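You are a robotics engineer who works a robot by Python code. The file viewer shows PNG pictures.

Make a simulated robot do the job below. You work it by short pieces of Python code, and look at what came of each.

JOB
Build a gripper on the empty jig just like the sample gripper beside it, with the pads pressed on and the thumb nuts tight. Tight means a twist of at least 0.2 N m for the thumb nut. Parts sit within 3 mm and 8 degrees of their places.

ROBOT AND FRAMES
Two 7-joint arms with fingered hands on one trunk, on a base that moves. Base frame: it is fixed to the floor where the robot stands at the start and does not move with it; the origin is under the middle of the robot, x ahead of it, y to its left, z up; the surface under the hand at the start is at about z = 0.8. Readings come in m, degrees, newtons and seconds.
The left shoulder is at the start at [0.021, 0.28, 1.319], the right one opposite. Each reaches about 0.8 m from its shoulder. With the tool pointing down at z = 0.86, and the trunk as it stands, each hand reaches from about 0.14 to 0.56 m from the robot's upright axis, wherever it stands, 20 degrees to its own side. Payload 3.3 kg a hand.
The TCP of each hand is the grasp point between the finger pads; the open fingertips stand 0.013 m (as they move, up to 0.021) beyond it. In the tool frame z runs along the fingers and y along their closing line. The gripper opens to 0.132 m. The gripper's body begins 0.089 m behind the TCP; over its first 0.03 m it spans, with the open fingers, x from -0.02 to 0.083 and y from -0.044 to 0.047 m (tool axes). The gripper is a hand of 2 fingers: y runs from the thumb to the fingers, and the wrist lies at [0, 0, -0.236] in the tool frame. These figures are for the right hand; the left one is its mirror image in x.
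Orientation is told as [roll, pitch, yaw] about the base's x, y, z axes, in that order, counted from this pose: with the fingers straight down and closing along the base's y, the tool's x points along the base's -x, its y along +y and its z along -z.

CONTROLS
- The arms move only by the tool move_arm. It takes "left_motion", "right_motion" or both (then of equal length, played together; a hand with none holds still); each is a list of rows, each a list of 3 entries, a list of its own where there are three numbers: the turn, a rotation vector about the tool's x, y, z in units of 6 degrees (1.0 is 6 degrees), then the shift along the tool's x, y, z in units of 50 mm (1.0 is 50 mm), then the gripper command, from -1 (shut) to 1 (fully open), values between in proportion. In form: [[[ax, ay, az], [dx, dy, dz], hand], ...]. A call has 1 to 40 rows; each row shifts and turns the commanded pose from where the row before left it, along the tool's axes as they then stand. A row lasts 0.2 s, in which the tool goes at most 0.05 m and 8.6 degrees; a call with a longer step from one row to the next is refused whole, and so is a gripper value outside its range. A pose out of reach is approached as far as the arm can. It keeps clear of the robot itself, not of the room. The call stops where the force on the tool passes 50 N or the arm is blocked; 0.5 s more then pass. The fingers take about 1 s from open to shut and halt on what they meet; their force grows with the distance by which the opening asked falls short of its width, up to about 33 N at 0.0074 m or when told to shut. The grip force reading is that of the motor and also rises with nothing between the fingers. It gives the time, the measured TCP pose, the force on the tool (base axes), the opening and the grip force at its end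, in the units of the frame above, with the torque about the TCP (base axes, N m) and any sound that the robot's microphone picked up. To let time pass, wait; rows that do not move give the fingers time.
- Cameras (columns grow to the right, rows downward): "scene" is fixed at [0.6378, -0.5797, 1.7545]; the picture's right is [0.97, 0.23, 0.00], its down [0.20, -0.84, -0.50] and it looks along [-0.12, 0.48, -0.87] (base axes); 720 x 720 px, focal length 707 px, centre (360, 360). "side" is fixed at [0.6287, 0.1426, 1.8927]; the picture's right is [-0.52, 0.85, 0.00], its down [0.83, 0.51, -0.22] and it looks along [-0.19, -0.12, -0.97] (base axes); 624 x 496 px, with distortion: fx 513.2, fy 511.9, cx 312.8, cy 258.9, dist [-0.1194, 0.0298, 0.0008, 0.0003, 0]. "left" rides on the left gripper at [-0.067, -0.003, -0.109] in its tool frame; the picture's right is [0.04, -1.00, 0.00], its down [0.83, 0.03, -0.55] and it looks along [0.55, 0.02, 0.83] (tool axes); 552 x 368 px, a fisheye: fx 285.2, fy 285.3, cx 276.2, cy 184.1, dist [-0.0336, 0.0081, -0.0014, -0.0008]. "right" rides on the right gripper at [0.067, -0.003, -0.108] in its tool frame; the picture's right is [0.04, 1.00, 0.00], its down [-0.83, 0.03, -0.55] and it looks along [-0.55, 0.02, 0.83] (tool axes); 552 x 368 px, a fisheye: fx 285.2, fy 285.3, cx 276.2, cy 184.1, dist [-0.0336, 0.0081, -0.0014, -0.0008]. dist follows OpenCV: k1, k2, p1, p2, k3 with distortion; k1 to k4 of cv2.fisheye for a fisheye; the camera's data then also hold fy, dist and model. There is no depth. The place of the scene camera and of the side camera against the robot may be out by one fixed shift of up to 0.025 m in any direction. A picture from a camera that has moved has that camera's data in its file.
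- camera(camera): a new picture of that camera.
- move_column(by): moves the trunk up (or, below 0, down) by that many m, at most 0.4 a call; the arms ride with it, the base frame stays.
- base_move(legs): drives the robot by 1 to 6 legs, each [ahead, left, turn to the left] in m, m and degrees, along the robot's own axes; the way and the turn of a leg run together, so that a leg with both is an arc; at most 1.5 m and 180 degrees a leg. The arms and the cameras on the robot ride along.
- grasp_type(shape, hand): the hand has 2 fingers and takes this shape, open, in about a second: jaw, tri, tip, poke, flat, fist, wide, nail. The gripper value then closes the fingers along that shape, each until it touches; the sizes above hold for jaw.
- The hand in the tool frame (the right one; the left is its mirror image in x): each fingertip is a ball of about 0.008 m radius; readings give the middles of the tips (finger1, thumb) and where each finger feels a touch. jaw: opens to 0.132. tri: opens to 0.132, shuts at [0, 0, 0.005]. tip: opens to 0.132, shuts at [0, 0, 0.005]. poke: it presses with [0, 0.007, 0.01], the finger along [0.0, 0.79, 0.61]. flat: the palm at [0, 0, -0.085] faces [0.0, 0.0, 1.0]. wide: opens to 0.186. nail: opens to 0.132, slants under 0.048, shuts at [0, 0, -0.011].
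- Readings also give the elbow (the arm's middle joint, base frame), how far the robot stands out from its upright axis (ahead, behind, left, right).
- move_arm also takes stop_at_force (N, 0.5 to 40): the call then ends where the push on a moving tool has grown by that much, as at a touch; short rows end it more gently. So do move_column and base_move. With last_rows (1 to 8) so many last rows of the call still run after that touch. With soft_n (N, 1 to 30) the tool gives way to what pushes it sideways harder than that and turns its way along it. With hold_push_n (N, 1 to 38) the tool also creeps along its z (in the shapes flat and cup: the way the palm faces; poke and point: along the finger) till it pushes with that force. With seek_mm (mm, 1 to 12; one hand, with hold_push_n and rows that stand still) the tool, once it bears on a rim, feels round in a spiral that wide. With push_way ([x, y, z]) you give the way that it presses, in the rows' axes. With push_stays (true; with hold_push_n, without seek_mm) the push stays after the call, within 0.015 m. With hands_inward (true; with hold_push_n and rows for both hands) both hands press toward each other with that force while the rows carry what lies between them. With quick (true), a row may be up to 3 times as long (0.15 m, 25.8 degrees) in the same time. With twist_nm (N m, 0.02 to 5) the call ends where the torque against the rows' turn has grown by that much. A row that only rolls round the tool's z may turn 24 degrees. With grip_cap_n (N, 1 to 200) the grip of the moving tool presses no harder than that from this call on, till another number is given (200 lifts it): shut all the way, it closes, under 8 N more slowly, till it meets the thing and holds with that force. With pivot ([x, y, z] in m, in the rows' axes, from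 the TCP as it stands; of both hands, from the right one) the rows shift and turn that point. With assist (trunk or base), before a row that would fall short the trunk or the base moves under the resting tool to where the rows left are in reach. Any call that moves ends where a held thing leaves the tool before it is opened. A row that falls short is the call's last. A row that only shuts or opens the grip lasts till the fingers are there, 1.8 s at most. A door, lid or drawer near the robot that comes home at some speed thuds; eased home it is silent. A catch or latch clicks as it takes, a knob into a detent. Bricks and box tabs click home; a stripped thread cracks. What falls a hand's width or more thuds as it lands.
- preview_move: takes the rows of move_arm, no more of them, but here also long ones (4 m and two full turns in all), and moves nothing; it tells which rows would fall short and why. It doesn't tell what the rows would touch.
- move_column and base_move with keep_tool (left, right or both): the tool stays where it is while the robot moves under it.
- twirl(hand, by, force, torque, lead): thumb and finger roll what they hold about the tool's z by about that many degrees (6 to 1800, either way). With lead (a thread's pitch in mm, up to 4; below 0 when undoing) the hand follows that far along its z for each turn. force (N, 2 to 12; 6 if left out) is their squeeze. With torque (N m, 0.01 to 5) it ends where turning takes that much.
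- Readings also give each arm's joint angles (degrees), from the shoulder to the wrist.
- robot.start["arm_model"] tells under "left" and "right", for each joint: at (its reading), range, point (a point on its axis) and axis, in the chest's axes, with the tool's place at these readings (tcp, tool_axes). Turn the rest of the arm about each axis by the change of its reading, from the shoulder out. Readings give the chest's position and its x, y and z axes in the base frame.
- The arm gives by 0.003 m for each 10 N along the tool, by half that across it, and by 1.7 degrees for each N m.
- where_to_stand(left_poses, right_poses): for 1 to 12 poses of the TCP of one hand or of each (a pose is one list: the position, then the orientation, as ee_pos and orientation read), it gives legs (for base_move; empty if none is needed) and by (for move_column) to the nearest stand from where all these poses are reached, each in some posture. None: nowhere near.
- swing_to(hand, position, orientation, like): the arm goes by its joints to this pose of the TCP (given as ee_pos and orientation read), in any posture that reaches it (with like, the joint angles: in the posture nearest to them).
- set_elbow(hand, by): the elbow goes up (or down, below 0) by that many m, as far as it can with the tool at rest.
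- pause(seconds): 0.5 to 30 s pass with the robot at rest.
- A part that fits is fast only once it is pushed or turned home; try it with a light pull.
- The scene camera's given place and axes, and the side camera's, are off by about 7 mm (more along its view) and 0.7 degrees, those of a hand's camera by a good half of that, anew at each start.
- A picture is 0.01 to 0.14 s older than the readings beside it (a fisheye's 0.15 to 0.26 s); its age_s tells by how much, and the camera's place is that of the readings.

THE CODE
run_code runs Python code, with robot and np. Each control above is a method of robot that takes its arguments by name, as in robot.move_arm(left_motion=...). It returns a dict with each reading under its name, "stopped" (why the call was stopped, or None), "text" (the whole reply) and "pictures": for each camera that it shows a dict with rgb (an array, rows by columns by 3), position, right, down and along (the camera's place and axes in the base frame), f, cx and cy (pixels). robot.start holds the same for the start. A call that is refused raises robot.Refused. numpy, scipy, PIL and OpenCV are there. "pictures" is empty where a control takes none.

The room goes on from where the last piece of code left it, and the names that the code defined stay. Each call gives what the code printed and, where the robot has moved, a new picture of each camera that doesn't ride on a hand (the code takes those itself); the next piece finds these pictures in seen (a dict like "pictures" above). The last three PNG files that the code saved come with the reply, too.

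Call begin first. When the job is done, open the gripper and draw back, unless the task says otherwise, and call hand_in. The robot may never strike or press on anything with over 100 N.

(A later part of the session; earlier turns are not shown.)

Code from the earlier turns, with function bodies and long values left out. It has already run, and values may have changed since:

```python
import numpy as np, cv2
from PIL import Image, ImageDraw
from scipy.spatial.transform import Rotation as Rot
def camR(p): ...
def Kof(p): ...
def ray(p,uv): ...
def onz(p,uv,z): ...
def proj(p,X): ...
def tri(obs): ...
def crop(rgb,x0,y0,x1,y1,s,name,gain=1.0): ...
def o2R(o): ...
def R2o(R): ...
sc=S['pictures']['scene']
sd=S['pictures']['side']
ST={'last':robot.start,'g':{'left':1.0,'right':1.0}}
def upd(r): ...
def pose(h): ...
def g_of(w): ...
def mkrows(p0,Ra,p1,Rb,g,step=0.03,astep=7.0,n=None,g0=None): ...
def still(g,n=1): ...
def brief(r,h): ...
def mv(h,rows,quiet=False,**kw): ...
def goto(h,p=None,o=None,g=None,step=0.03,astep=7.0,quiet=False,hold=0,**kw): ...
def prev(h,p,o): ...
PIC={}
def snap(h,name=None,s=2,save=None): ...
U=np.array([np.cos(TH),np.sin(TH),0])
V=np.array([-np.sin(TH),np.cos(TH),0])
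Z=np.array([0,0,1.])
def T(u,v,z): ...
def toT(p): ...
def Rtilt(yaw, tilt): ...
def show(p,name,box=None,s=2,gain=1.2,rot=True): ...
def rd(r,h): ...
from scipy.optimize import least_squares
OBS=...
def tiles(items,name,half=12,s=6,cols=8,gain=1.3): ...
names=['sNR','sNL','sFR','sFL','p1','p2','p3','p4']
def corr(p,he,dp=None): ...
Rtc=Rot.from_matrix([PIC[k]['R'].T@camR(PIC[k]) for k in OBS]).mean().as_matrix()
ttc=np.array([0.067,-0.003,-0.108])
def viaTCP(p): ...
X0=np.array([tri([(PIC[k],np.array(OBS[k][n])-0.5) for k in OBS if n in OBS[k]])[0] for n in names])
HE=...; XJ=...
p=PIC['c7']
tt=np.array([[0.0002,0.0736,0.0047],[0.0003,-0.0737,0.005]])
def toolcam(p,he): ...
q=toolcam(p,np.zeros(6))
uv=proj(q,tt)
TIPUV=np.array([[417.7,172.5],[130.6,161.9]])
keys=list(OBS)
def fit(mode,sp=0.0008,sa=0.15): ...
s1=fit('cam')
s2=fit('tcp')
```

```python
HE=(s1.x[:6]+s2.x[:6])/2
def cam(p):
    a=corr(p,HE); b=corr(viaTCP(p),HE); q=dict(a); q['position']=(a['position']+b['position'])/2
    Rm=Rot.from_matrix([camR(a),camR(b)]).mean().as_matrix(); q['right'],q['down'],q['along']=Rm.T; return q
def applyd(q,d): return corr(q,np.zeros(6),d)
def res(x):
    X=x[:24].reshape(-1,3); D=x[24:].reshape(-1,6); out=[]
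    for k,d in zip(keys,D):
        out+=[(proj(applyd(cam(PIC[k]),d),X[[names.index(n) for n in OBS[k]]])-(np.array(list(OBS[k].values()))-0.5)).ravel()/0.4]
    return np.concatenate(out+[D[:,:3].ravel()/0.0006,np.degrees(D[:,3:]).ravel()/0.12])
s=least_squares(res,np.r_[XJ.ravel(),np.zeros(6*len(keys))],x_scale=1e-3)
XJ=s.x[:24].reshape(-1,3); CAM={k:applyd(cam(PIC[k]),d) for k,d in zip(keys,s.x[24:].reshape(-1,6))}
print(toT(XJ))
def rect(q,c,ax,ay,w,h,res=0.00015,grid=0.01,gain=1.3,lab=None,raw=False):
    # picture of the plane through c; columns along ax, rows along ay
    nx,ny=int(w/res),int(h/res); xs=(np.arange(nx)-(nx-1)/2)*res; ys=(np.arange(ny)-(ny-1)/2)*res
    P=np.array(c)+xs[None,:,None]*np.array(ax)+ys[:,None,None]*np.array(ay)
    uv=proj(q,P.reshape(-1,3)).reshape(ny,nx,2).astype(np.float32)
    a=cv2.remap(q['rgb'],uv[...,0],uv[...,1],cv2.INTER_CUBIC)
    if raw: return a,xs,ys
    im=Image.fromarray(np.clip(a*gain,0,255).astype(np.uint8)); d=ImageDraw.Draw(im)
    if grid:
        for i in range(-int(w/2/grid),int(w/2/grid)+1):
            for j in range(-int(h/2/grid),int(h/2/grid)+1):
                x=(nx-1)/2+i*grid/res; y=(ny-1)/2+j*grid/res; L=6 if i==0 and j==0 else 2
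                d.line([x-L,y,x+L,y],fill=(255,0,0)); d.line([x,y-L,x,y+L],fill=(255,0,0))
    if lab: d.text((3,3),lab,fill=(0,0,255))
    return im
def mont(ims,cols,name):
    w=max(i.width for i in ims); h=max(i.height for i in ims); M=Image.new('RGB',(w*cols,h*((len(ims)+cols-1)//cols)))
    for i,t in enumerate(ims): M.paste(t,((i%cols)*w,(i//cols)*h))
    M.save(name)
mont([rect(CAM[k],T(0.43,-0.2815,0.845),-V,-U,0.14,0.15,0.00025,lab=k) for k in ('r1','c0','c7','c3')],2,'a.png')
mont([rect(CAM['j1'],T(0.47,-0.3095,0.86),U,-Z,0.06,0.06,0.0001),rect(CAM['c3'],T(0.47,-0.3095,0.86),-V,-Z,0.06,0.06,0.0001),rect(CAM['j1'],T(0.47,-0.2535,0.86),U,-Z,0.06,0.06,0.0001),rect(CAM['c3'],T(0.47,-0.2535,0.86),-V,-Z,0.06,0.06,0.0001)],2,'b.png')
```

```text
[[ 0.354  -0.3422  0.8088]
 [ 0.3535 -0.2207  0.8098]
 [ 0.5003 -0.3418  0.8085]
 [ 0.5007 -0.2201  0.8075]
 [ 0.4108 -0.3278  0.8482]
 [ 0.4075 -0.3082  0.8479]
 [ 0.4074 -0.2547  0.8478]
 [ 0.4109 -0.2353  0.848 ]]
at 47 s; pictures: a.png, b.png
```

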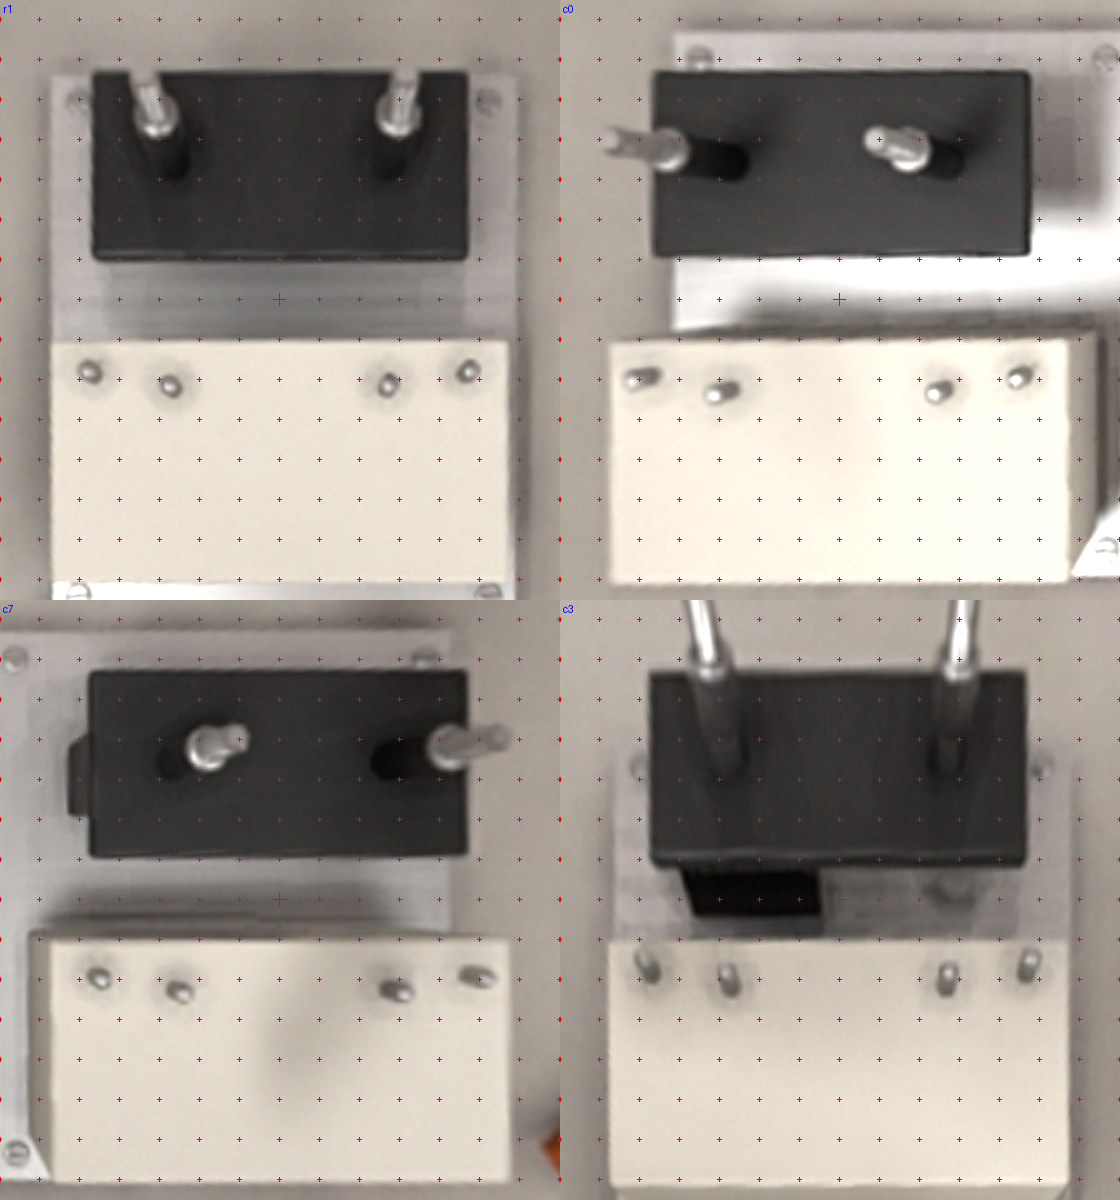

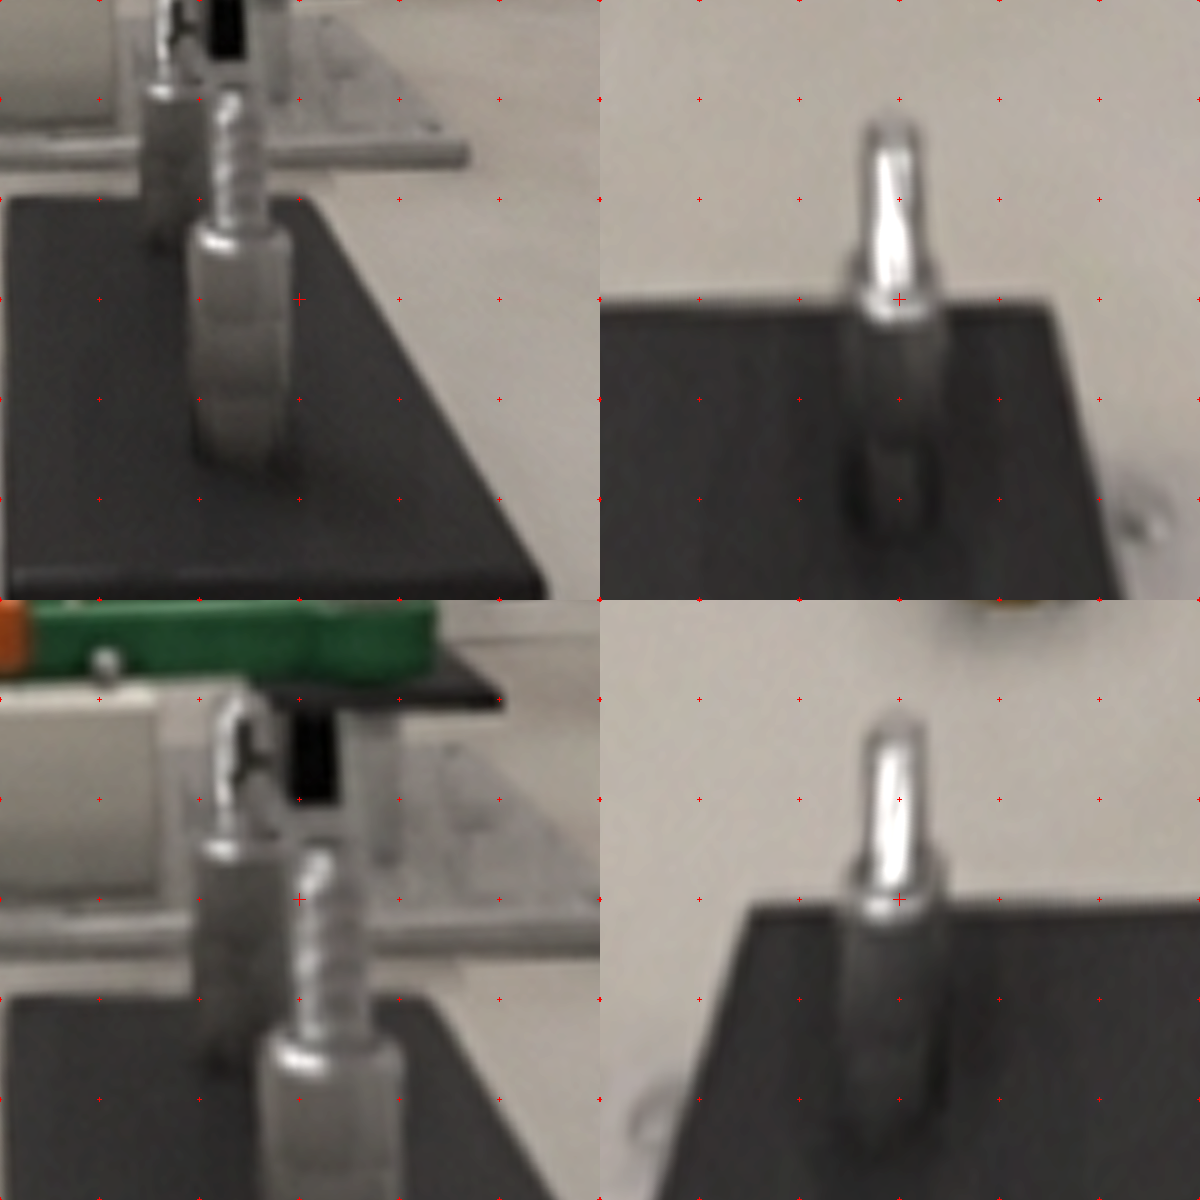

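```python
from scipy.ndimage import map_coordinates, gaussian_filter
J0=T(0.464,-0.2812,0.845)
def Jp(u,v,z=0): return J0+u*U+v*V+z*Z
# box params: u0,u1,v0,v1,ztop,thick,r
BOX={'black':np.array([-0.023,0.023,-0.047,0.047,0.0,0.004,0.001]),'white':np.array([-0.1045,-0.044,-0.0572,0.0572,0.0,0.036,0.001])}
def box_pts(b,campos,kind,org=None,N=14):
    org=J0 if org is None else org
    u0,u1,v0,v1,zt,th,r=b; P=[];Tn=[];M=[];ID=[]
    for si,(n,t,off,lo,hi) in enumerate([(-U,V,-u0,v0,v1),(U,V,u1,v0,v1),(-V,U,-v0,u0,u1),(V,U,v1,u0,u1)]):
        s=np.linspace(lo+0.004,hi-0.004,N); c=org+n*(off-r)+s[:,None]*t+Z*(zt-r)
        facing=(campos-c[0])@n>r
        if facing and kind=='black': c=c-Z*(th-2*r)
        d=c-campos; m=np.cross(d,t); m/=np.linalg.norm(m,axis=1)[:,None]; m*=np.sign(m@n)[:,None]
        if facing and kind=='white': P.append(c+r*(n+Z)*0.707)
        else: P.append(c+r*m)
        Tn.append(np.tile(t,(N,1))); M.append(m)
    return np.vstack(P),np.vstack(Tn),np.vstack(M)
def normals(q,P,Tn,M):
    a=proj(q,P); t=proj(q,P+1e-4*Tn)-a; t/=np.linalg.norm(t,axis=1)[:,None]; n=np.c_[-t[:,1],t[:,0]]
    n*=np.sign(((proj(q,P+1e-4*M)-a)*n).sum(1))[:,None]; return a,n,t
def search(img,a,n,t,rng,pol,thr):
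    ss=np.arange(-rng-1,rng+1.01,0.25); pr=0
    for k in (-1,0,1):
        xy=a[:,None,:]+ss[None,:,None]*n[:,None,:]+k*t[:,None,:]
        pr=pr+map_coordinates(img,[xy[...,1],xy[...,0]],order=3,mode='nearest',prefilter=False)/3
    g=(pr[:,4:]-pr[:,:-4]); sc=ss[2:-2]; g=g*pol if pol else np.abs(g)
    i=g.argmax(1); ok=(i>0)&(i<g.shape[1]-1); i=np.clip(i,1,g.shape[1]-2); r=np.arange(len(a))
    y0,y1,y2=g[r,i-1],g[r,i],g[r,i+1]; off=sc[i]+0.25*0.5*(y0-y2)/np.minimum(y0-2*y1+y2,-1e-6)
    ok&=(y1>thr)&(a[:,0]>3)&(a[:,0]<img.shape[1]-4)&(a[:,1]>3)&(a[:,1]<img.shape[0]-4)
    return a+off[:,None]*n,ok
def gray(q): return q['rgb'].astype(float).mean(2)
def badmask(q):
    a=q['rgb'].astype(float); R_,G_,B_=a[...,0],a[...,1],a[...,2]; mx=a.max(2)+15
    m=((G_-R_)/mx>0.12)|((R_-B_)/mx>0.35)|((B_-G_)/mx>0.07)
    return cv2.dilate(cv2.morphologyEx(m.astype(np.uint8),cv2.MORPH_OPEN,np.ones((2,2),np.uint8)),np.ones((5,5),np.uint8))>0
def meas_edges(q,rng,org=None):
    out={}; g=gray(q); bm=badmask(q)
    for kind,b in BOX.items():
        P,Tn,M=box_pts(b,q['position'],kind,org); a,n,t=normals(q,P,Tn,M)
        e,ok=search(g,a,n,t,rng,1 if kind=='black' else -1,8 if kind=='black' else 4)
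        ok&=~bm[np.clip(e[:,1].round().astype(int),0,g.shape[0]-1),np.clip(e[:,0].round().astype(int),0,g.shape[1]-1)]
        out[kind]=(e,n,ok)
    return out
def edge_res(q,ms,boxes=None,org=None):
    out=[]
    for kind,(e,n,ok) in ms.items():
        P,_,_=box_pts((boxes or BOX)[kind],q['position'],kind,org); out.append((((proj(q,P)-e)*n).sum(1))[ok])
    return np.concatenate(out)
for it,rng in enumerate((3,1.5)):
    MS={k:meas_edges(CAM[k],rng) for k in keys}
    def res(x):
        bx={'black':x[0:7],'white':x[7:14]}; X=x[14:38].reshape(-1,3); D=x[38:].reshape(-1,6); out=[]
        for k,d in zip(keys,D):
            q=applyd(cam(PIC[k]),d)
            out+=[edge_res(q,MS[k],bx)/0.5,(proj(q,X[[names.index(n) for n in OBS[k]]])-(np.array(list(OBS[k].values()))-0.5)).ravel()/0.5]
        return np.concatenate(out+[D[:,:3].ravel()/0.0006,np.degrees(D[:,3:]).ravel()/0.12,(x[[6,13]]-0.001)/0.0005,(x[[12]]-0.036)/0.001])
    s=least_squares(res,np.r_[BOX['black'],BOX['white'],XJ.ravel(),np.zeros(6*len(keys))] if it==0 else s.x,x_scale=1e-3,loss='soft_l1',max_nfev=15)
    BOX={'black':s.x[0:7],'white':s.x[7:14]}; XJ=s.x[14:38].reshape(-1,3); CAM={k:applyd(cam(PIC[k]),d) for k,d in zip(keys,s.x[38:].reshape(-1,6))}
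    print({k:(v*1000).round(2) for k,v in BOX.items()},[ (k,round(float(np.std(edge_res(CAM[k],MS[k]))),2),len(edge_res(CAM[k],MS[k]))) for k in keys])
print((toT(XJ)-toT(J0))*1000)
def circ(c,r,n=40,a=U,b=V): t=np.linspace(0,2*np.pi,n); return np.array(c)+r*(np.cos(t)[:,None]*a+np.sin(t)[:,None]*b)
def over(q,curves,box,s=6,gain=1.3,dots=None,rot=False):
    im=crop(q['rgb'],*box,s,None,gain); d=ImageDraw.Draw(im); cols=[(255,0,0),(0,255,255),(255,0,255),(255,255,0)]
    for i,c in enumerate(curves):
        col=cols[0]
        if isinstance(c,tuple): c,ci=c; col=cols[ci]
        uv=(np.atleast_2d(proj(q,c))-np.array(box[:2])+0.5)*s-0.5
        for x,y in uv: d.ellipse([x-0.8,y-0.8,x+0.8,y+0.8],fill=col)
    return im.rotate(180) if rot else im
def boxat(q,P,w,h):
    c=proj(q,P); x=int(np.clip(c[0]-w/2,0,q['rgb'].shape[1]-w)); y=int(np.clip(c[1]-h/2,0,q['rgb'].shape[0]-h)); return (x,y,x+w,y+h)
ims=[]
for k in ('r1','c0','c7','c3','j1','c5'):
    for sv in (-0.028,0.028):
        q=CAM[k]; ims.append(over(q,[circ(Jp(0,sv,0),0.005,24),circ(Jp(0,sv,0.0205),0.005,24),(circ(Jp(0,sv,0.034),0.0028,16),1)],boxat(q,Jp(0,sv,0.018),50,76),6))
mont(ims,4,'a.png')
```

```text
{'black': array([-23.31,  24.08, -47.9 ,  47.21,  -0.32,   4.39,   1.47]), 'white': array([-104.75,  -44.15,  -57.64,   57.  ,   -0.68,   36.  ,   -0.37])} [('c0', 0.18, 110), ('c1', 0.33, 105), ('c2', 0.29, 109), ('c3', 0.33, 106), ('c5', 0.37, 111), ('c6', 0.45, 101), ('c7', 0.29, 103), ('r1', 0.51, 106), ('j1', 0.37, 103)]
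{'black': array([-23.32,  24.09, -47.9 ,  47.2 ,  -0.41,   4.28,   1.39]), 'white': array([-104.76,  -44.16,  -57.63,   57.01,   -0.72,   36.  ,   -0.37])} [('c0', 0.18, 110), ('c1', 0.34, 105), ('c2', 0.29, 109), ('c3', 0.32, 106), ('c5', 0.34, 111), ('c6', 0.25, 101), ('c7', 0.2, 105), ('r1', 0.21, 102), ('j1', 0.23, 101)]
[[-109.995   -60.8384  -35.9331]
 [-110.3397   60.4566  -36.105 ]
 [  36.2981  -60.8908  -36.2094]
 [  37.2256   60.9385  -38.336 ]
 [ -53.1092  -46.7751    3.2452]
 [ -56.4994  -27.1112    2.9262]
 [ -56.4513   26.4264    2.6665]
 [ -52.8995   45.8104    2.9055]]
at 47 s; pictures: a.png
```

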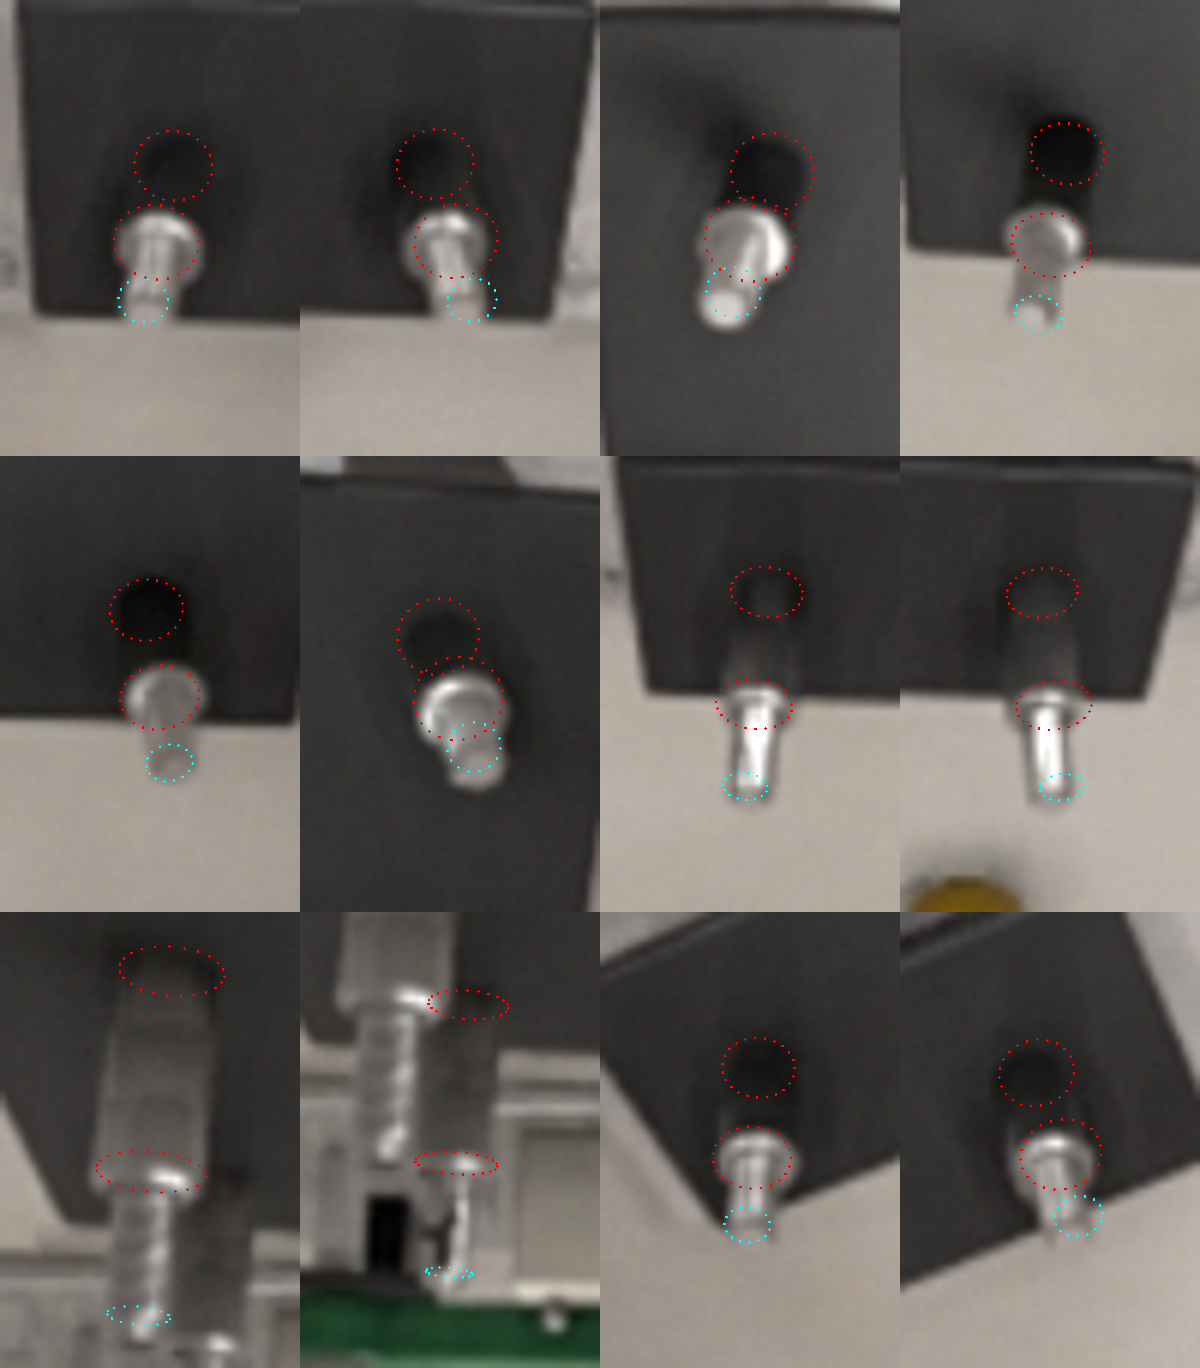

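```python
sh=np.array([0.00039,-0.00033,-0.0005]); J0=Jp(*sh)
for b in BOX.values(): b[0:2]-=sh[0]; b[2:4]-=sh[1]; b[4]-=sh[2]
SV=0.0271
def loc(p,org=None,init=None,rngs=(5,2.5,1.5),sp=0.002,verbose=True):
    q0=cam(p); d=np.zeros(6) if init is None else np.array(init,float)
    for rng in rngs:
        ms=meas_edges(applyd(q0,d),rng,org)
        f=lambda d: np.r_[edge_res(applyd(q0,d),ms,None,org)/0.4,d[:3]/sp,np.degrees(d[3:])/0.12]
        s=least_squares(f,d,x_scale=1e-3,loss='cauchy'); d=s.x
    q=applyd(q0,d); e=edge_res(q,ms,None,org); q['d']=d
    if verbose: print('loc d mm',(d[:3]*1000).round(2),'deg',np.degrees(d[3:]).round(2),'n',len(e),'inl',int((abs(e)<0.7).sum()),'med',round(float(np.median(abs(e))),2))
    return q
goto('right',[0.48,-0.12,0.97],[0,0,17],quiet=True)
S0=T(0.516,-0.027,0.8445)
print(prev('right',T(0.50,-0.027,0.94),[0,0,17]))
print(prev('right',T(0.47,-0.027,0.94),[0,0,47]))
```

```text
right hand would fall short: row 2, 3, 4, 5, 6 (row 2: the arm would meet the robot's body; short by 0.028 m and 0.0 degrees; no clear posture reaches the last pose from here; it does with the base 0.141 m ahead and 0.141 to the left; it does with the tool turned by [27.0, -14.0, 0.0] degrees about the base axes; with assist the robot looks for a place from which the rows are in reach)
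right fingertips at the last pose, as now bent (base frame): [[0.463, 0.19, 0.935], [0.507, 0.048, 0.934]]
right hand would fall short: row 2, 3, 4, 5, 6 (row 2: the arm would meet the robot's body; short by 0.019 m and 2.0 degrees; no clear posture reaches the last pose from here; it does with the base 0.141 m ahead and 0.141 to the left; it does with the tool turned by [30.0, 1.0, 0.0] degrees about the base axes; with assist the robot looks for a place from which the rows are in reach)
right fingertips at the last pose, as now bent (base frame): [[0.402, 0.161, 0.934], [0.511, 0.06, 0.934]]
at 51 s; pictures: scene, side
```

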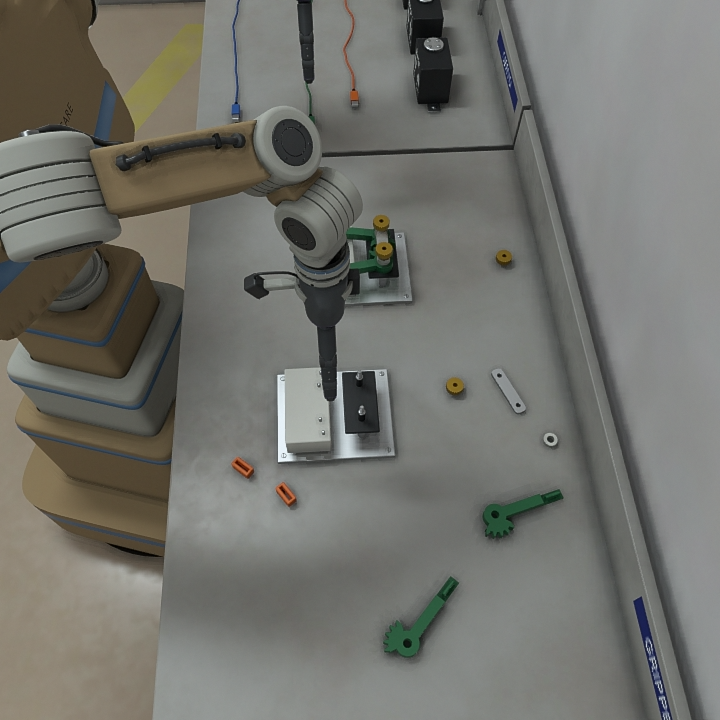

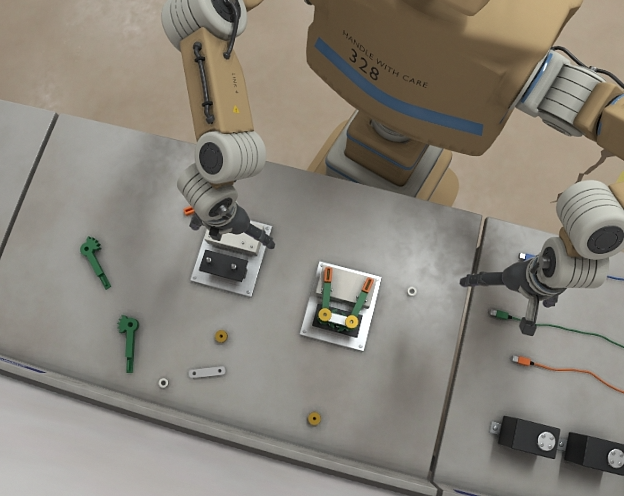

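```python
q=loc(PIC['r2'],org=S0,rngs=(12,6,3,1.5),sp=0.006)
# refine sample origin from the shift
S1=S0-q['d'][:3]; print('sample origin',toT(S1))
q2=loc(PIC['r2'],org=S1); QS=q2
ca,sa=np.cos(np.radians(10)),np.sin(np.radians(10))
dR=-U*ca-V*sa; nR=-V*ca+U*sa
a=rect(q2,S1-SV*V+dR*0.045+nR*0.007+Z*0.02,-dR,-Z,0.13,0.07,0.00011,grid=0.005,lab='side plane 7mm out')
b=rect(q2,S1-SV*V+Z*0.02+dR*0.045,-dR,-Z,0.13,0.07,0.00011,grid=0.005,lab='mid plane')
mont([a,b],1,'a.png')
pl1=PIC['l1']
mont([rect(pl1,S1-0.04*U+Z*0.012,-V,-U,0.14,0.15,0.00014)],1,'b.png')
```

```text
loc d mm [ 1.64 -3.15 -2.42] deg [-0.04  0.16 -0.19] n 52 inl 47 med 0.09
sample origin [ 0.5154 -0.0235  0.8469]
loc d mm [ 0.01 -0.   -0.01] deg [-0.04  0.16 -0.19] n 52 inl 47 med 0.09
at 51 s; pictures: a.png, b.png
```

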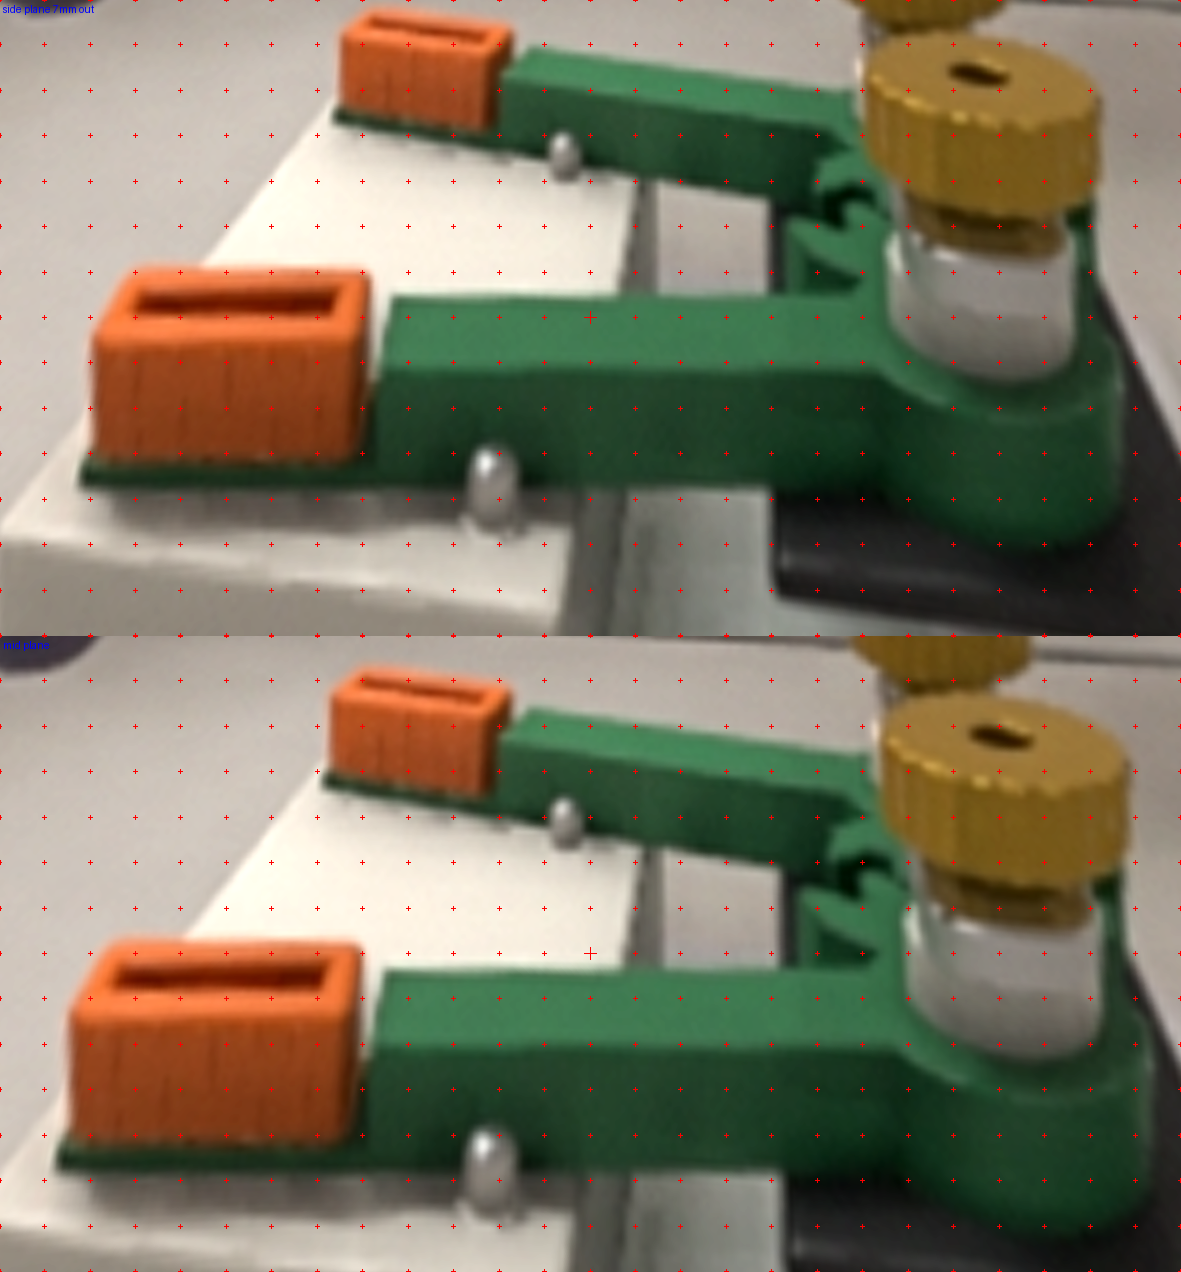

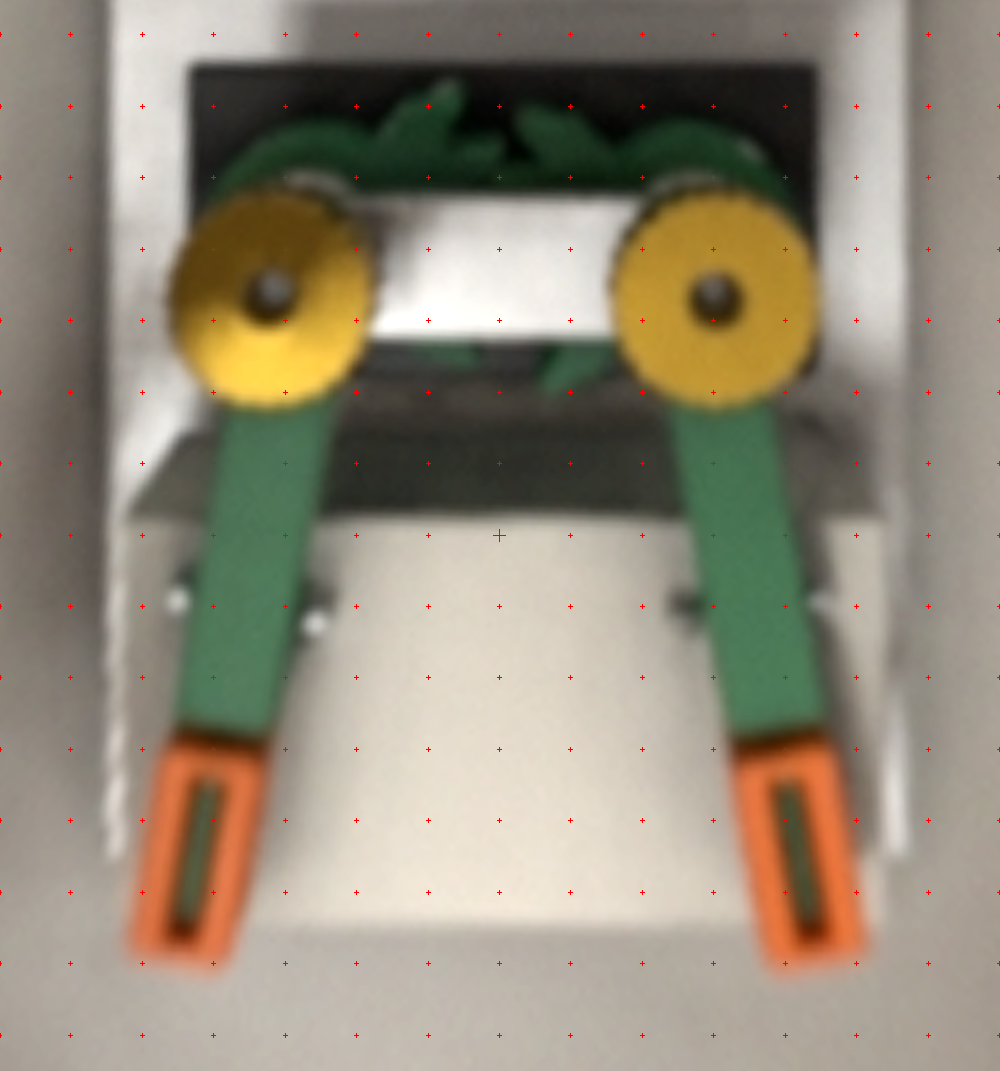

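```python
# correct the two fixed cameras with points known from the hand camera
pts3={'sNR':XJ[0],'sNL':XJ[1],'sFR':XJ[2],'sFL':XJ[3],'p1':XJ[4],'p2':XJ[5],'p3':XJ[6],'p4':XJ[7]}
f6=lambda x,y:(220+(x+.5)/6-.5,350+(y+.5)/6-.5)
f5=lambda x,y:(60+(x+.5)/5-.5,170+(y+.5)/5-.5)
f4=lambda x,y:(370+(x+.5)/4-.5,350+(y+.5)/4-.5)
f7=lambda x,y:(290+(x+.5)/7-.5,180+(y+.5)/7-.5)
f8=lambda x,y:(280+(x+.5)/8-.5,245+(y+.5)/8-.5)
osc=dict(sNR=f6(383,633),sNL=f6(375,173),sFR=f6(1010,599),sFL=f6(970,142),p1=f6(619,494),p2=f6(601,416),p3=f6(594,210),p4=f6(605,135))
osd=dict(sNL=f5(1035,292),sFR=f5(673,539),sFL=f5(940,610),p1=f5(748,330),p2=f5(795,333),p3=f5(914,364),p4=f5(958,383))
free={'nutA':(f4(340,139),f5(806,831)),'lh1':(f4(517,101),f5(798,1003)),'lh2':(f4(592,220),f5(671,1017)),'spA':(f4(722,356),f5(517,1064)),
'f1hub':(f4(499,657),f5(351,772)),'f2hub':(f4(149,1173),f5(132,394)),'f1tip':(f4(767,577),f5(348,1013)),'f2tip':(f4(340,919),f5(243,590)),
'padA':(f6(134,700),f5(783,100)),'padB':(f6(396,860),f5(653,199)),'spB':(f7(165,172),f8(1052,370)),'nutB':((503.7,255.7),(314,418)),'snL':(f7(638,286),f8(573,614)),'snR':(f7(658,479),f8(359,556))}
extra={'nutA':[('c7',(450,116.5)),('c5',(367.5,241)),('r1',(301.5,250))],'spA':[('c7',(496.5,192.5)),('r1',(231,301)),('c0',(19.5,95.5))],'snL':[('r2',(552-627/2,368-383/2))],'snR':[('r2',(552-647/2,368-437/2))],'nutB':[('r2',(552-1003/2,368-543/2)),('c5',(516,223.5))]}
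CAM['r2']=cam(PIC['r2'])
fk=list(free); Xf=np.array([tri([(sc,a),(sd,b)])[0] for a,b in free.values()])
def res(x):
    a=applyd(sc,x[:6]); b=applyd(sd,x[6:12]); X=x[12:].reshape(-1,3); out=[]
    out+=[proj(a,pts3[n])-uv for n,uv in osc.items()]+[proj(b,pts3[n])-uv for n,uv in osd.items()]
    for i,k in enumerate(fk):
        out+=[proj(a,X[i])-free[k][0],proj(b,X[i])-free[k][1]]+[(proj(CAM[c],X[i])-uv)*0.3 for c,uv in extra.get(k,[])]
    return np.concatenate(out+[x[0:3]/0.03,np.degrees(x[3:6])/2,x[6:9]/0.03,np.degrees(x[9:12])/2])
s=least_squares(res,np.r_[np.zeros(12),Xf.ravel()],x_scale=1e-3)
print(np.sqrt(np.mean(s.fun**2)),s.x[:12])
DSC,DSD=s.x[:6],s.x[6:12]; PT=dict(zip(fk,s.x[12:].reshape(-1,3)))
for k,v in PT.items(): print(k,v,toT(v))
hd=lambda a,b: np.degrees(np.arctan2((b-a)[1],(b-a)[0]))
print('f1',hd(PT['f1hub'],PT['f1tip']),'f2',hd(PT['f2hub'],PT['f2tip']),'link',hd(PT['lh2'],PT['lh1']),np.linalg.norm(PT['lh1']-PT['lh2']))
P=lambda p,y,z=0.81:[float(p[0]),float(p[1]),z,0,0,y]
for nm,ps in {'f1+jig':[P(PT['f1hub'],39),P(J0,-153,0.86)],'f2+jig':[P(PT['f2hub'],70),P(J0,-173,0.86)],'sp+link+nut':[P(PT['spA'],17),P(PT['lh1'],17),P(PT['nutA'],17),P(J0,17,0.86)],'all':[P(PT['f1hub'],39),P(PT['f2hub'],70),P(PT['spA'],17),P(PT['lh1'],17),P(PT['nutA'],17),P(J0,17,0.86)],'nutB':[P(PT['nutB'],17)]}.items():
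    print(nm,robot.where_to_stand(right_poses=ps)['text'].replace('\n',' '))
```

```text
0.20518522445181503 [-0.0144  0.0083 -0.0254  0.0068 -0.0067 -0.0008 -0.0099 -0.0001  0.0012  0.0048 -0.002   0.0071]
nutA [ 0.6524 -0.0601  0.8141] [ 0.6063 -0.2483  0.8141]
lh1 [ 0.7143 -0.0244  0.8066] [ 0.6759 -0.2322  0.8066]
lh2 [ 0.7478 -0.0666  0.8053] [ 0.6957 -0.2823  0.8053]
spA [ 0.7991 -0.1103  0.8067] [ 0.7319 -0.3392  0.8067]
f1hub [ 0.7366 -0.2401  0.8123] [ 0.6342 -0.4449  0.8123]
f2hub [ 0.6551 -0.4252  0.8106] [ 0.5021 -0.5981  0.8106]
f1tip [ 0.8234 -0.1859  0.7993] [ 0.7331 -0.4185  0.7993]
f2tip [ 0.7    -0.3336  0.7987] [ 0.5719 -0.5237  0.7987]
padA [ 0.3878 -0.2535  0.8096] [ 0.2968 -0.3558  0.8096]
padB [ 0.4573 -0.2764  0.8102] [ 0.3565 -0.3981  0.8102]
spB [0.3574 0.2317 0.8114] [0.4095 0.1171 0.8114]
nutB [0.6908 0.1939 0.8166] [ 0.7173 -0.0166  0.8166]
snL [0.4909 0.1549 0.8909] [0.5147 0.0046 0.8909]
snR [0.5068 0.103  0.8908] [ 0.5147 -0.0497  0.8908]
f1 31.981438439233987 f2 63.862710320462995 link 128.50411102511578 0.05394082834548349
f1+jig legs: [[0.15, -0.15, 0.0], [0.0, 0.0, 30.0]] by: -0.1
f2+jig legs: [[0.075, -0.075, 0.0], [0.0, 0.0, 30.0]] by: 0.0
sp+link+nut legs: [[0.15, -0.225, 0.0], [0.0, 0.0, 60.0]] by: -0.1
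all legs: [[0.15, -0.225, 0.0], [0.0, 0.0, 60.0]] by: -0.1
nutB legs: [[0.0, 0.0, 90.0]] by: -0.1
at 51 s; pictures: scene, side
```

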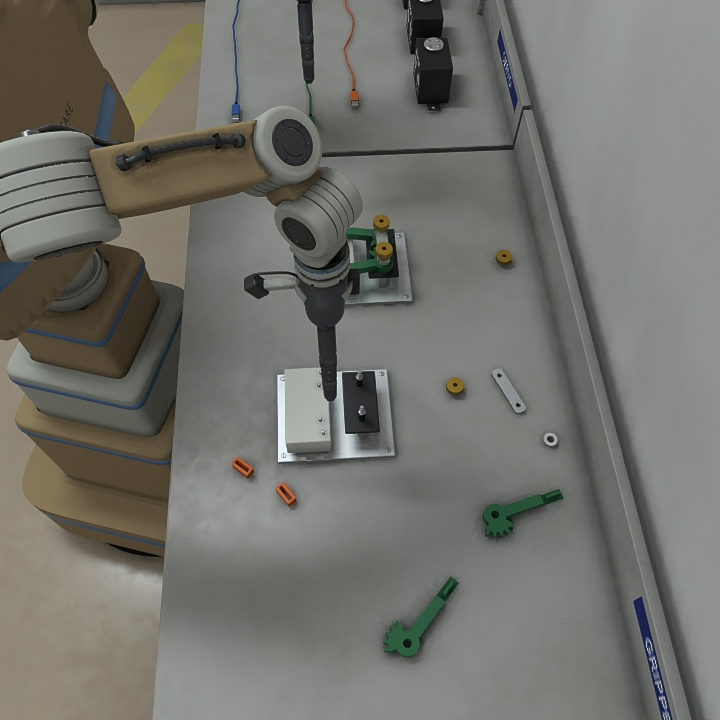

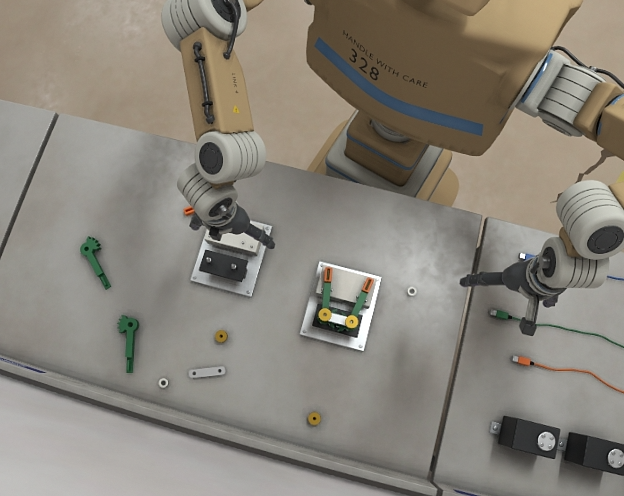

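```python
AM=robot.start['arm_model']
def fk(h,qd):
    m=AM[h]; R=np.eye(3); t=np.zeros(3); pts=[]; axs=[]
    for i in range(7):
        a=np.array(m['axis'][i]); a=a/np.linalg.norm(a); p=np.array(m['point'][i]); pts.append(R@p+t); axs.append(R@a)
        Ri=Rot.from_rotvec(a*np.radians(qd[i]-m['at'][i])).as_matrix(); t=t+R@(p-Ri@p); R=R@Ri
    return R@np.array(m['tcp'])+t, R@np.array(m['tool_axes']).T, np.array(pts), np.array(axs)
L=ST['last']; Rc=np.array(L['chest axes']).T; pc=np.array(L['chest position'])
p_,R_,_,_=fk('right',L['right_joint angles']); print(pc+Rc@p_,L['right_ee_pos'],R2o(Rc@R_))
def ik(h,pt,Rt,q0,it=60):
    rg=np.array(AM[h]['range']); q=np.array(q0,float); mid=rg.mean(1); hw=(rg[:,1]-rg[:,0])/2
    for _ in range(it):
        p,R,pts,axs=fk(h,q); e=np.r_[pt-p,0.2*Rot.from_matrix(Rt@R.T).as_rotvec()]
        J=np.vstack([np.cross(axs,p-pts).T,0.2*axs.T]); Jp_=J.T@np.linalg.inv(J@J.T+2e-4*np.eye(6))
        z=(q-mid)/hw; z[6]*=0.5; dq=Jp_@e+(np.eye(7)-np.linalg.pinv(J)@J)@(-0.15*z**5)
        q=np.clip(q+np.degrees(np.clip(dq,-0.3,0.3)),rg[:,0],rg[:,1])
    return q,np.linalg.norm(e),np.minimum(q-rg[:,0],rg[:,1]-q)
def chest(u,v,hdg,z=1.168):
    Rz=Rot.from_euler('z',hdg,degrees=True).as_matrix(); return T(u,v,0)+Rz@np.array([0.01,0,z]), Rz@Rot.from_euler('y',2.1,degrees=True).as_matrix()
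tg={'f1':(T(0.66,-0.438,0.81),32),'f2':(T(0.52,-0.578,0.81),64),'spA':(T(0.732,-0.339,0.81),17),'spAh':(T(0.732,-0.339,0.88),17),'link':(T(0.686,-0.257,0.81),38),'nutA':(T(0.606,-0.248,0.81),17),'padA':(T(0.297,-0.356,0.81),17),'jig':(T(0.464,-0.28,0.88),17),'jigh':(T(0.44,-0.28,0.93),17),'jigpad':(T(0.38,-0.28,0.86),17),'nutB':(T(0.717,-0.017,0.81),17),'spB':(T(0.41,0.117,0.81),17)}
for st in [(0.02,-0.28,62,1.168),(0.02,-0.28,77,1.168),(0.02,-0.28,77,1.12),(0.02,-0.34,77,1.12),(0.02,-0.34,92,1.12),(0.02,-0.1,92,1.12),(0.02,-0.2,107,1.12)]:
    c,Rc=chest(*st); o=[]
    for k,(p,y) in tg.items():
        q,e,mg=ik('right',Rc.T@(p-c),Rc.T@o2R([0,0,y]),[120,20,-125,70,-65,45,60],40); o.append('%s:%s'%(k,'X%.0f'%(e*1000) if e>0.001 else '%.0f(j%d)'%(mg[:6].min(),mg[:6].argmin()+1)))
    print(st,' '.join(o))
scc=applyd(sc,DSC); sdc=applyd(sd,DSD)
print(toT(onz(scc,[(194,160),(178,365),(153,715),(513,150),(650,715)],0.8)))
print(toT(onz(sdc,[(57,114),(482,213),(430,485)],0.8)))
show(PIC['j1'],'a.png',(380,80,552,368),4,1.3)
```

```text
[ 0.4744 -0.1187  0.9718] [0.4798, -0.1181, 0.9697] [-0.3225 -0.3247 17.0889]
(0.02, -0.28, 62, 1.168) f1:9(j5) f2:22(j5) spA:7(j3) spAh:4(j3) link:12(j5) nutA:13(j5) padA:X113 jig:10(j5) jigh:10(j5) jigpad:3(j4) nutB:X170 spB:X173
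(0.02, -0.28, 77, 1.168) f1:13(j5) f2:13(j2) spA:8(j5) spAh:X15 link:9(j5) nutA:8(j5) padA:X258 jig:X9 jigh:X48 jigpad:X100 nutB:X176 spB:X89
(0.02, -0.28, 77, 1.12) f1:12(j5) f2:X716 spA:0(j5) spAh:X47 link:3(j5) nutA:2(j5) padA:X271 jig:X32 jigh:X50 jigpad:X115 nutB:X224 spB:X64
(0.02, -0.34, 77, 1.12) f1:X30 f2:X1013 spA:3(j5) spAh:X17 link:6(j5) nutA:6(j5) padA:X194 jig:3(j5) jigh:3(j5) jigpad:X39 nutB:X201 spB:X255
(0.02, -0.34, 92, 1.12) f1:23(j2) f2:X364 spA:0(j5) spAh:14(j5) link:X34 nutA:X33 padA:X390 jig:X171 jigh:X181 jigpad:X140 nutB:X195 spB:2(j3)
(0.02, -0.1, 92, 1.12) f1:9(j3) f2:X153 spA:26(j5) spAh:X123 link:X1057 nutA:X928 padA:X422 jig:X834 jigh:X307 jigpad:X369 nutB:X24 spB:10(j5)
(0.02, -0.2, 107, 1.12) f1:X145 f2:X553 spA:10(j3) spAh:16(j3) link:X974 nutA:X449 padA:X311 jig:X406 jigh:X304 jigpad:X345 nutB:X8 spB:6(j5)
[[ 0.197   0.2458  0.8   ]
 [ 0.196  -0.1831  0.8   ]
 [ 0.1977 -0.6572  0.8   ]
 [ 0.7805  0.2391  0.8   ]
 [ 0.7817 -0.6941  0.8   ]]
[[ 0.2032 -0.8002  0.8   ]
 [ 0.1911  0.2376  0.8   ]
 [ 0.7897  0.2478  0.8   ]]
at 51 s; pictures: a.png
```

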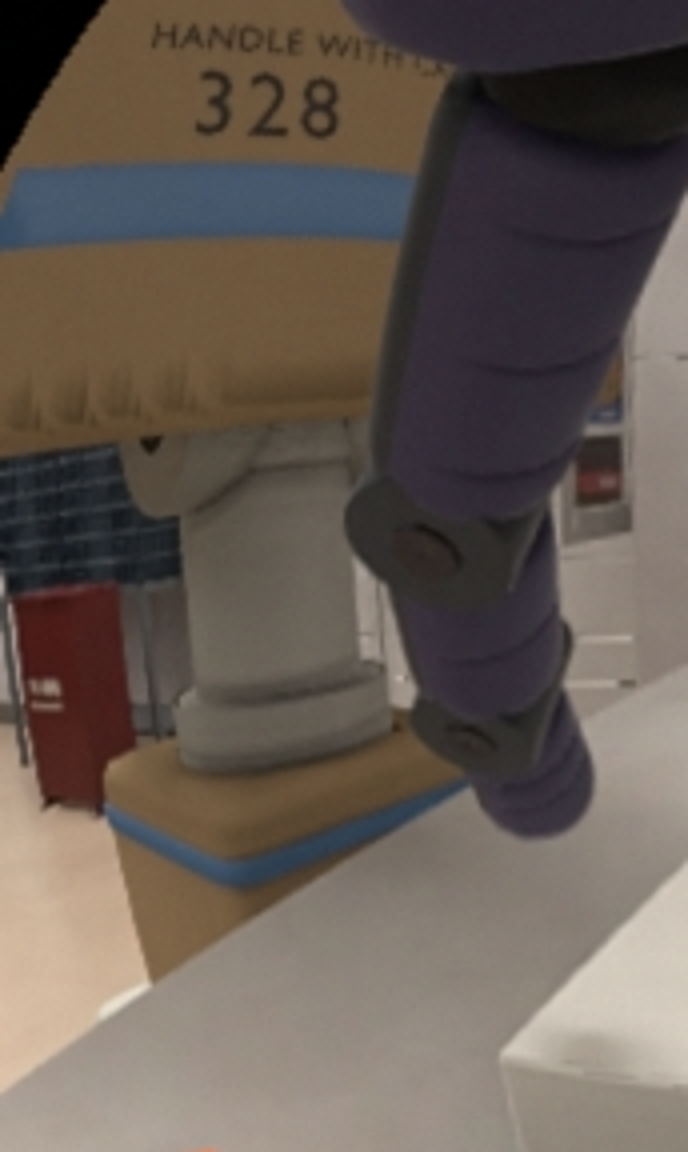

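```python
goto('right',[0.45,-0.22,1.0],[0,0,17],quiet=True)
def base_to(u,v,hdg=None,**kw):
    x,y,h=ST['last']['robot x, y, heading']; t=T(u,v,0); d=t[:2]-np.array([x,y]); c,s_=np.cos(np.radians(h)),np.sin(np.radians(h))
    legs=[]
    if np.linalg.norm(d)>0.008: legs.append([float(c*d[0]+s_*d[1]),float(-s_*d[0]+c*d[1]),0.0])
    if hdg is not None and abs(hdg-h)>1: legs.append([0.0,0.0,float(hdg-h)])
    r=upd(robot.base_move(legs=legs,**kw)); x,y,h=r['robot x, y, heading']; print('base',toT([x,y,0])[:2],h,'stopped',r['stopped']); return r
r=base_to(0.015,-0.28); print(r['text'])
```

```text
base [ 0.0155 -0.2774] -0.7 stopped None
time: 53.9
left_ee_pos: [0.4214, 0.0942, 1.0289]
left_orientation: [-0.2, 0.0, 16.6]
left_ft_force: [0.2, 0.2, 0.7]
left_wrist_torque: [-0.02, -0.03, -0.03]
left_opening: 0.1318
left_finger_force: 0.1
left_shape: jaw
left_fingertips: [[0.0004, 0.0739, 0.0041], [-0.0003, -0.0752, 0.0048]]
left_joint angles: [151.3, 48.4, -131.4, 118.8, -79.6, 34.6, -103.2]
left_elbow: [0.2487, 0.2192, 1.3381]
right_ee_pos: [0.5357, -0.4893, 1.0]
right_orientation: [0.2, 0.0, 16.5]
right_ft_force: [0.5, 0.1, -1.0]
right_wrist_torque: [-0.01, -0.02, 0.02]
right_opening: 0.1321
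right_finger_force: 0.0
right_shape: jaw
right_fingertips: [[0.0002, 0.0736, 0.0047], [0.0003, -0.0737, 0.005]]
right_joint angles: [131.6, 15.9, -129.5, 85.9, -65.9, 39.6, 48.1]
right_elbow: [0.3462, -0.6085, 1.3351]
trunk travel left (down, up): [-0.45, 0.311]
robot x, y, heading: [0.0959, -0.2608, -0.7]
stands out: [0.494, 0.291, 0.56, 0.41]
chest position: [0.1025, -0.2609, 1.1672]
chest axes: [[0.9993, -0.0112, -0.0367], [0.0111, 0.9999, -0.002], [0.0367, 0.0016, 0.9993]]
at 54 s; pictures: scene, side
```

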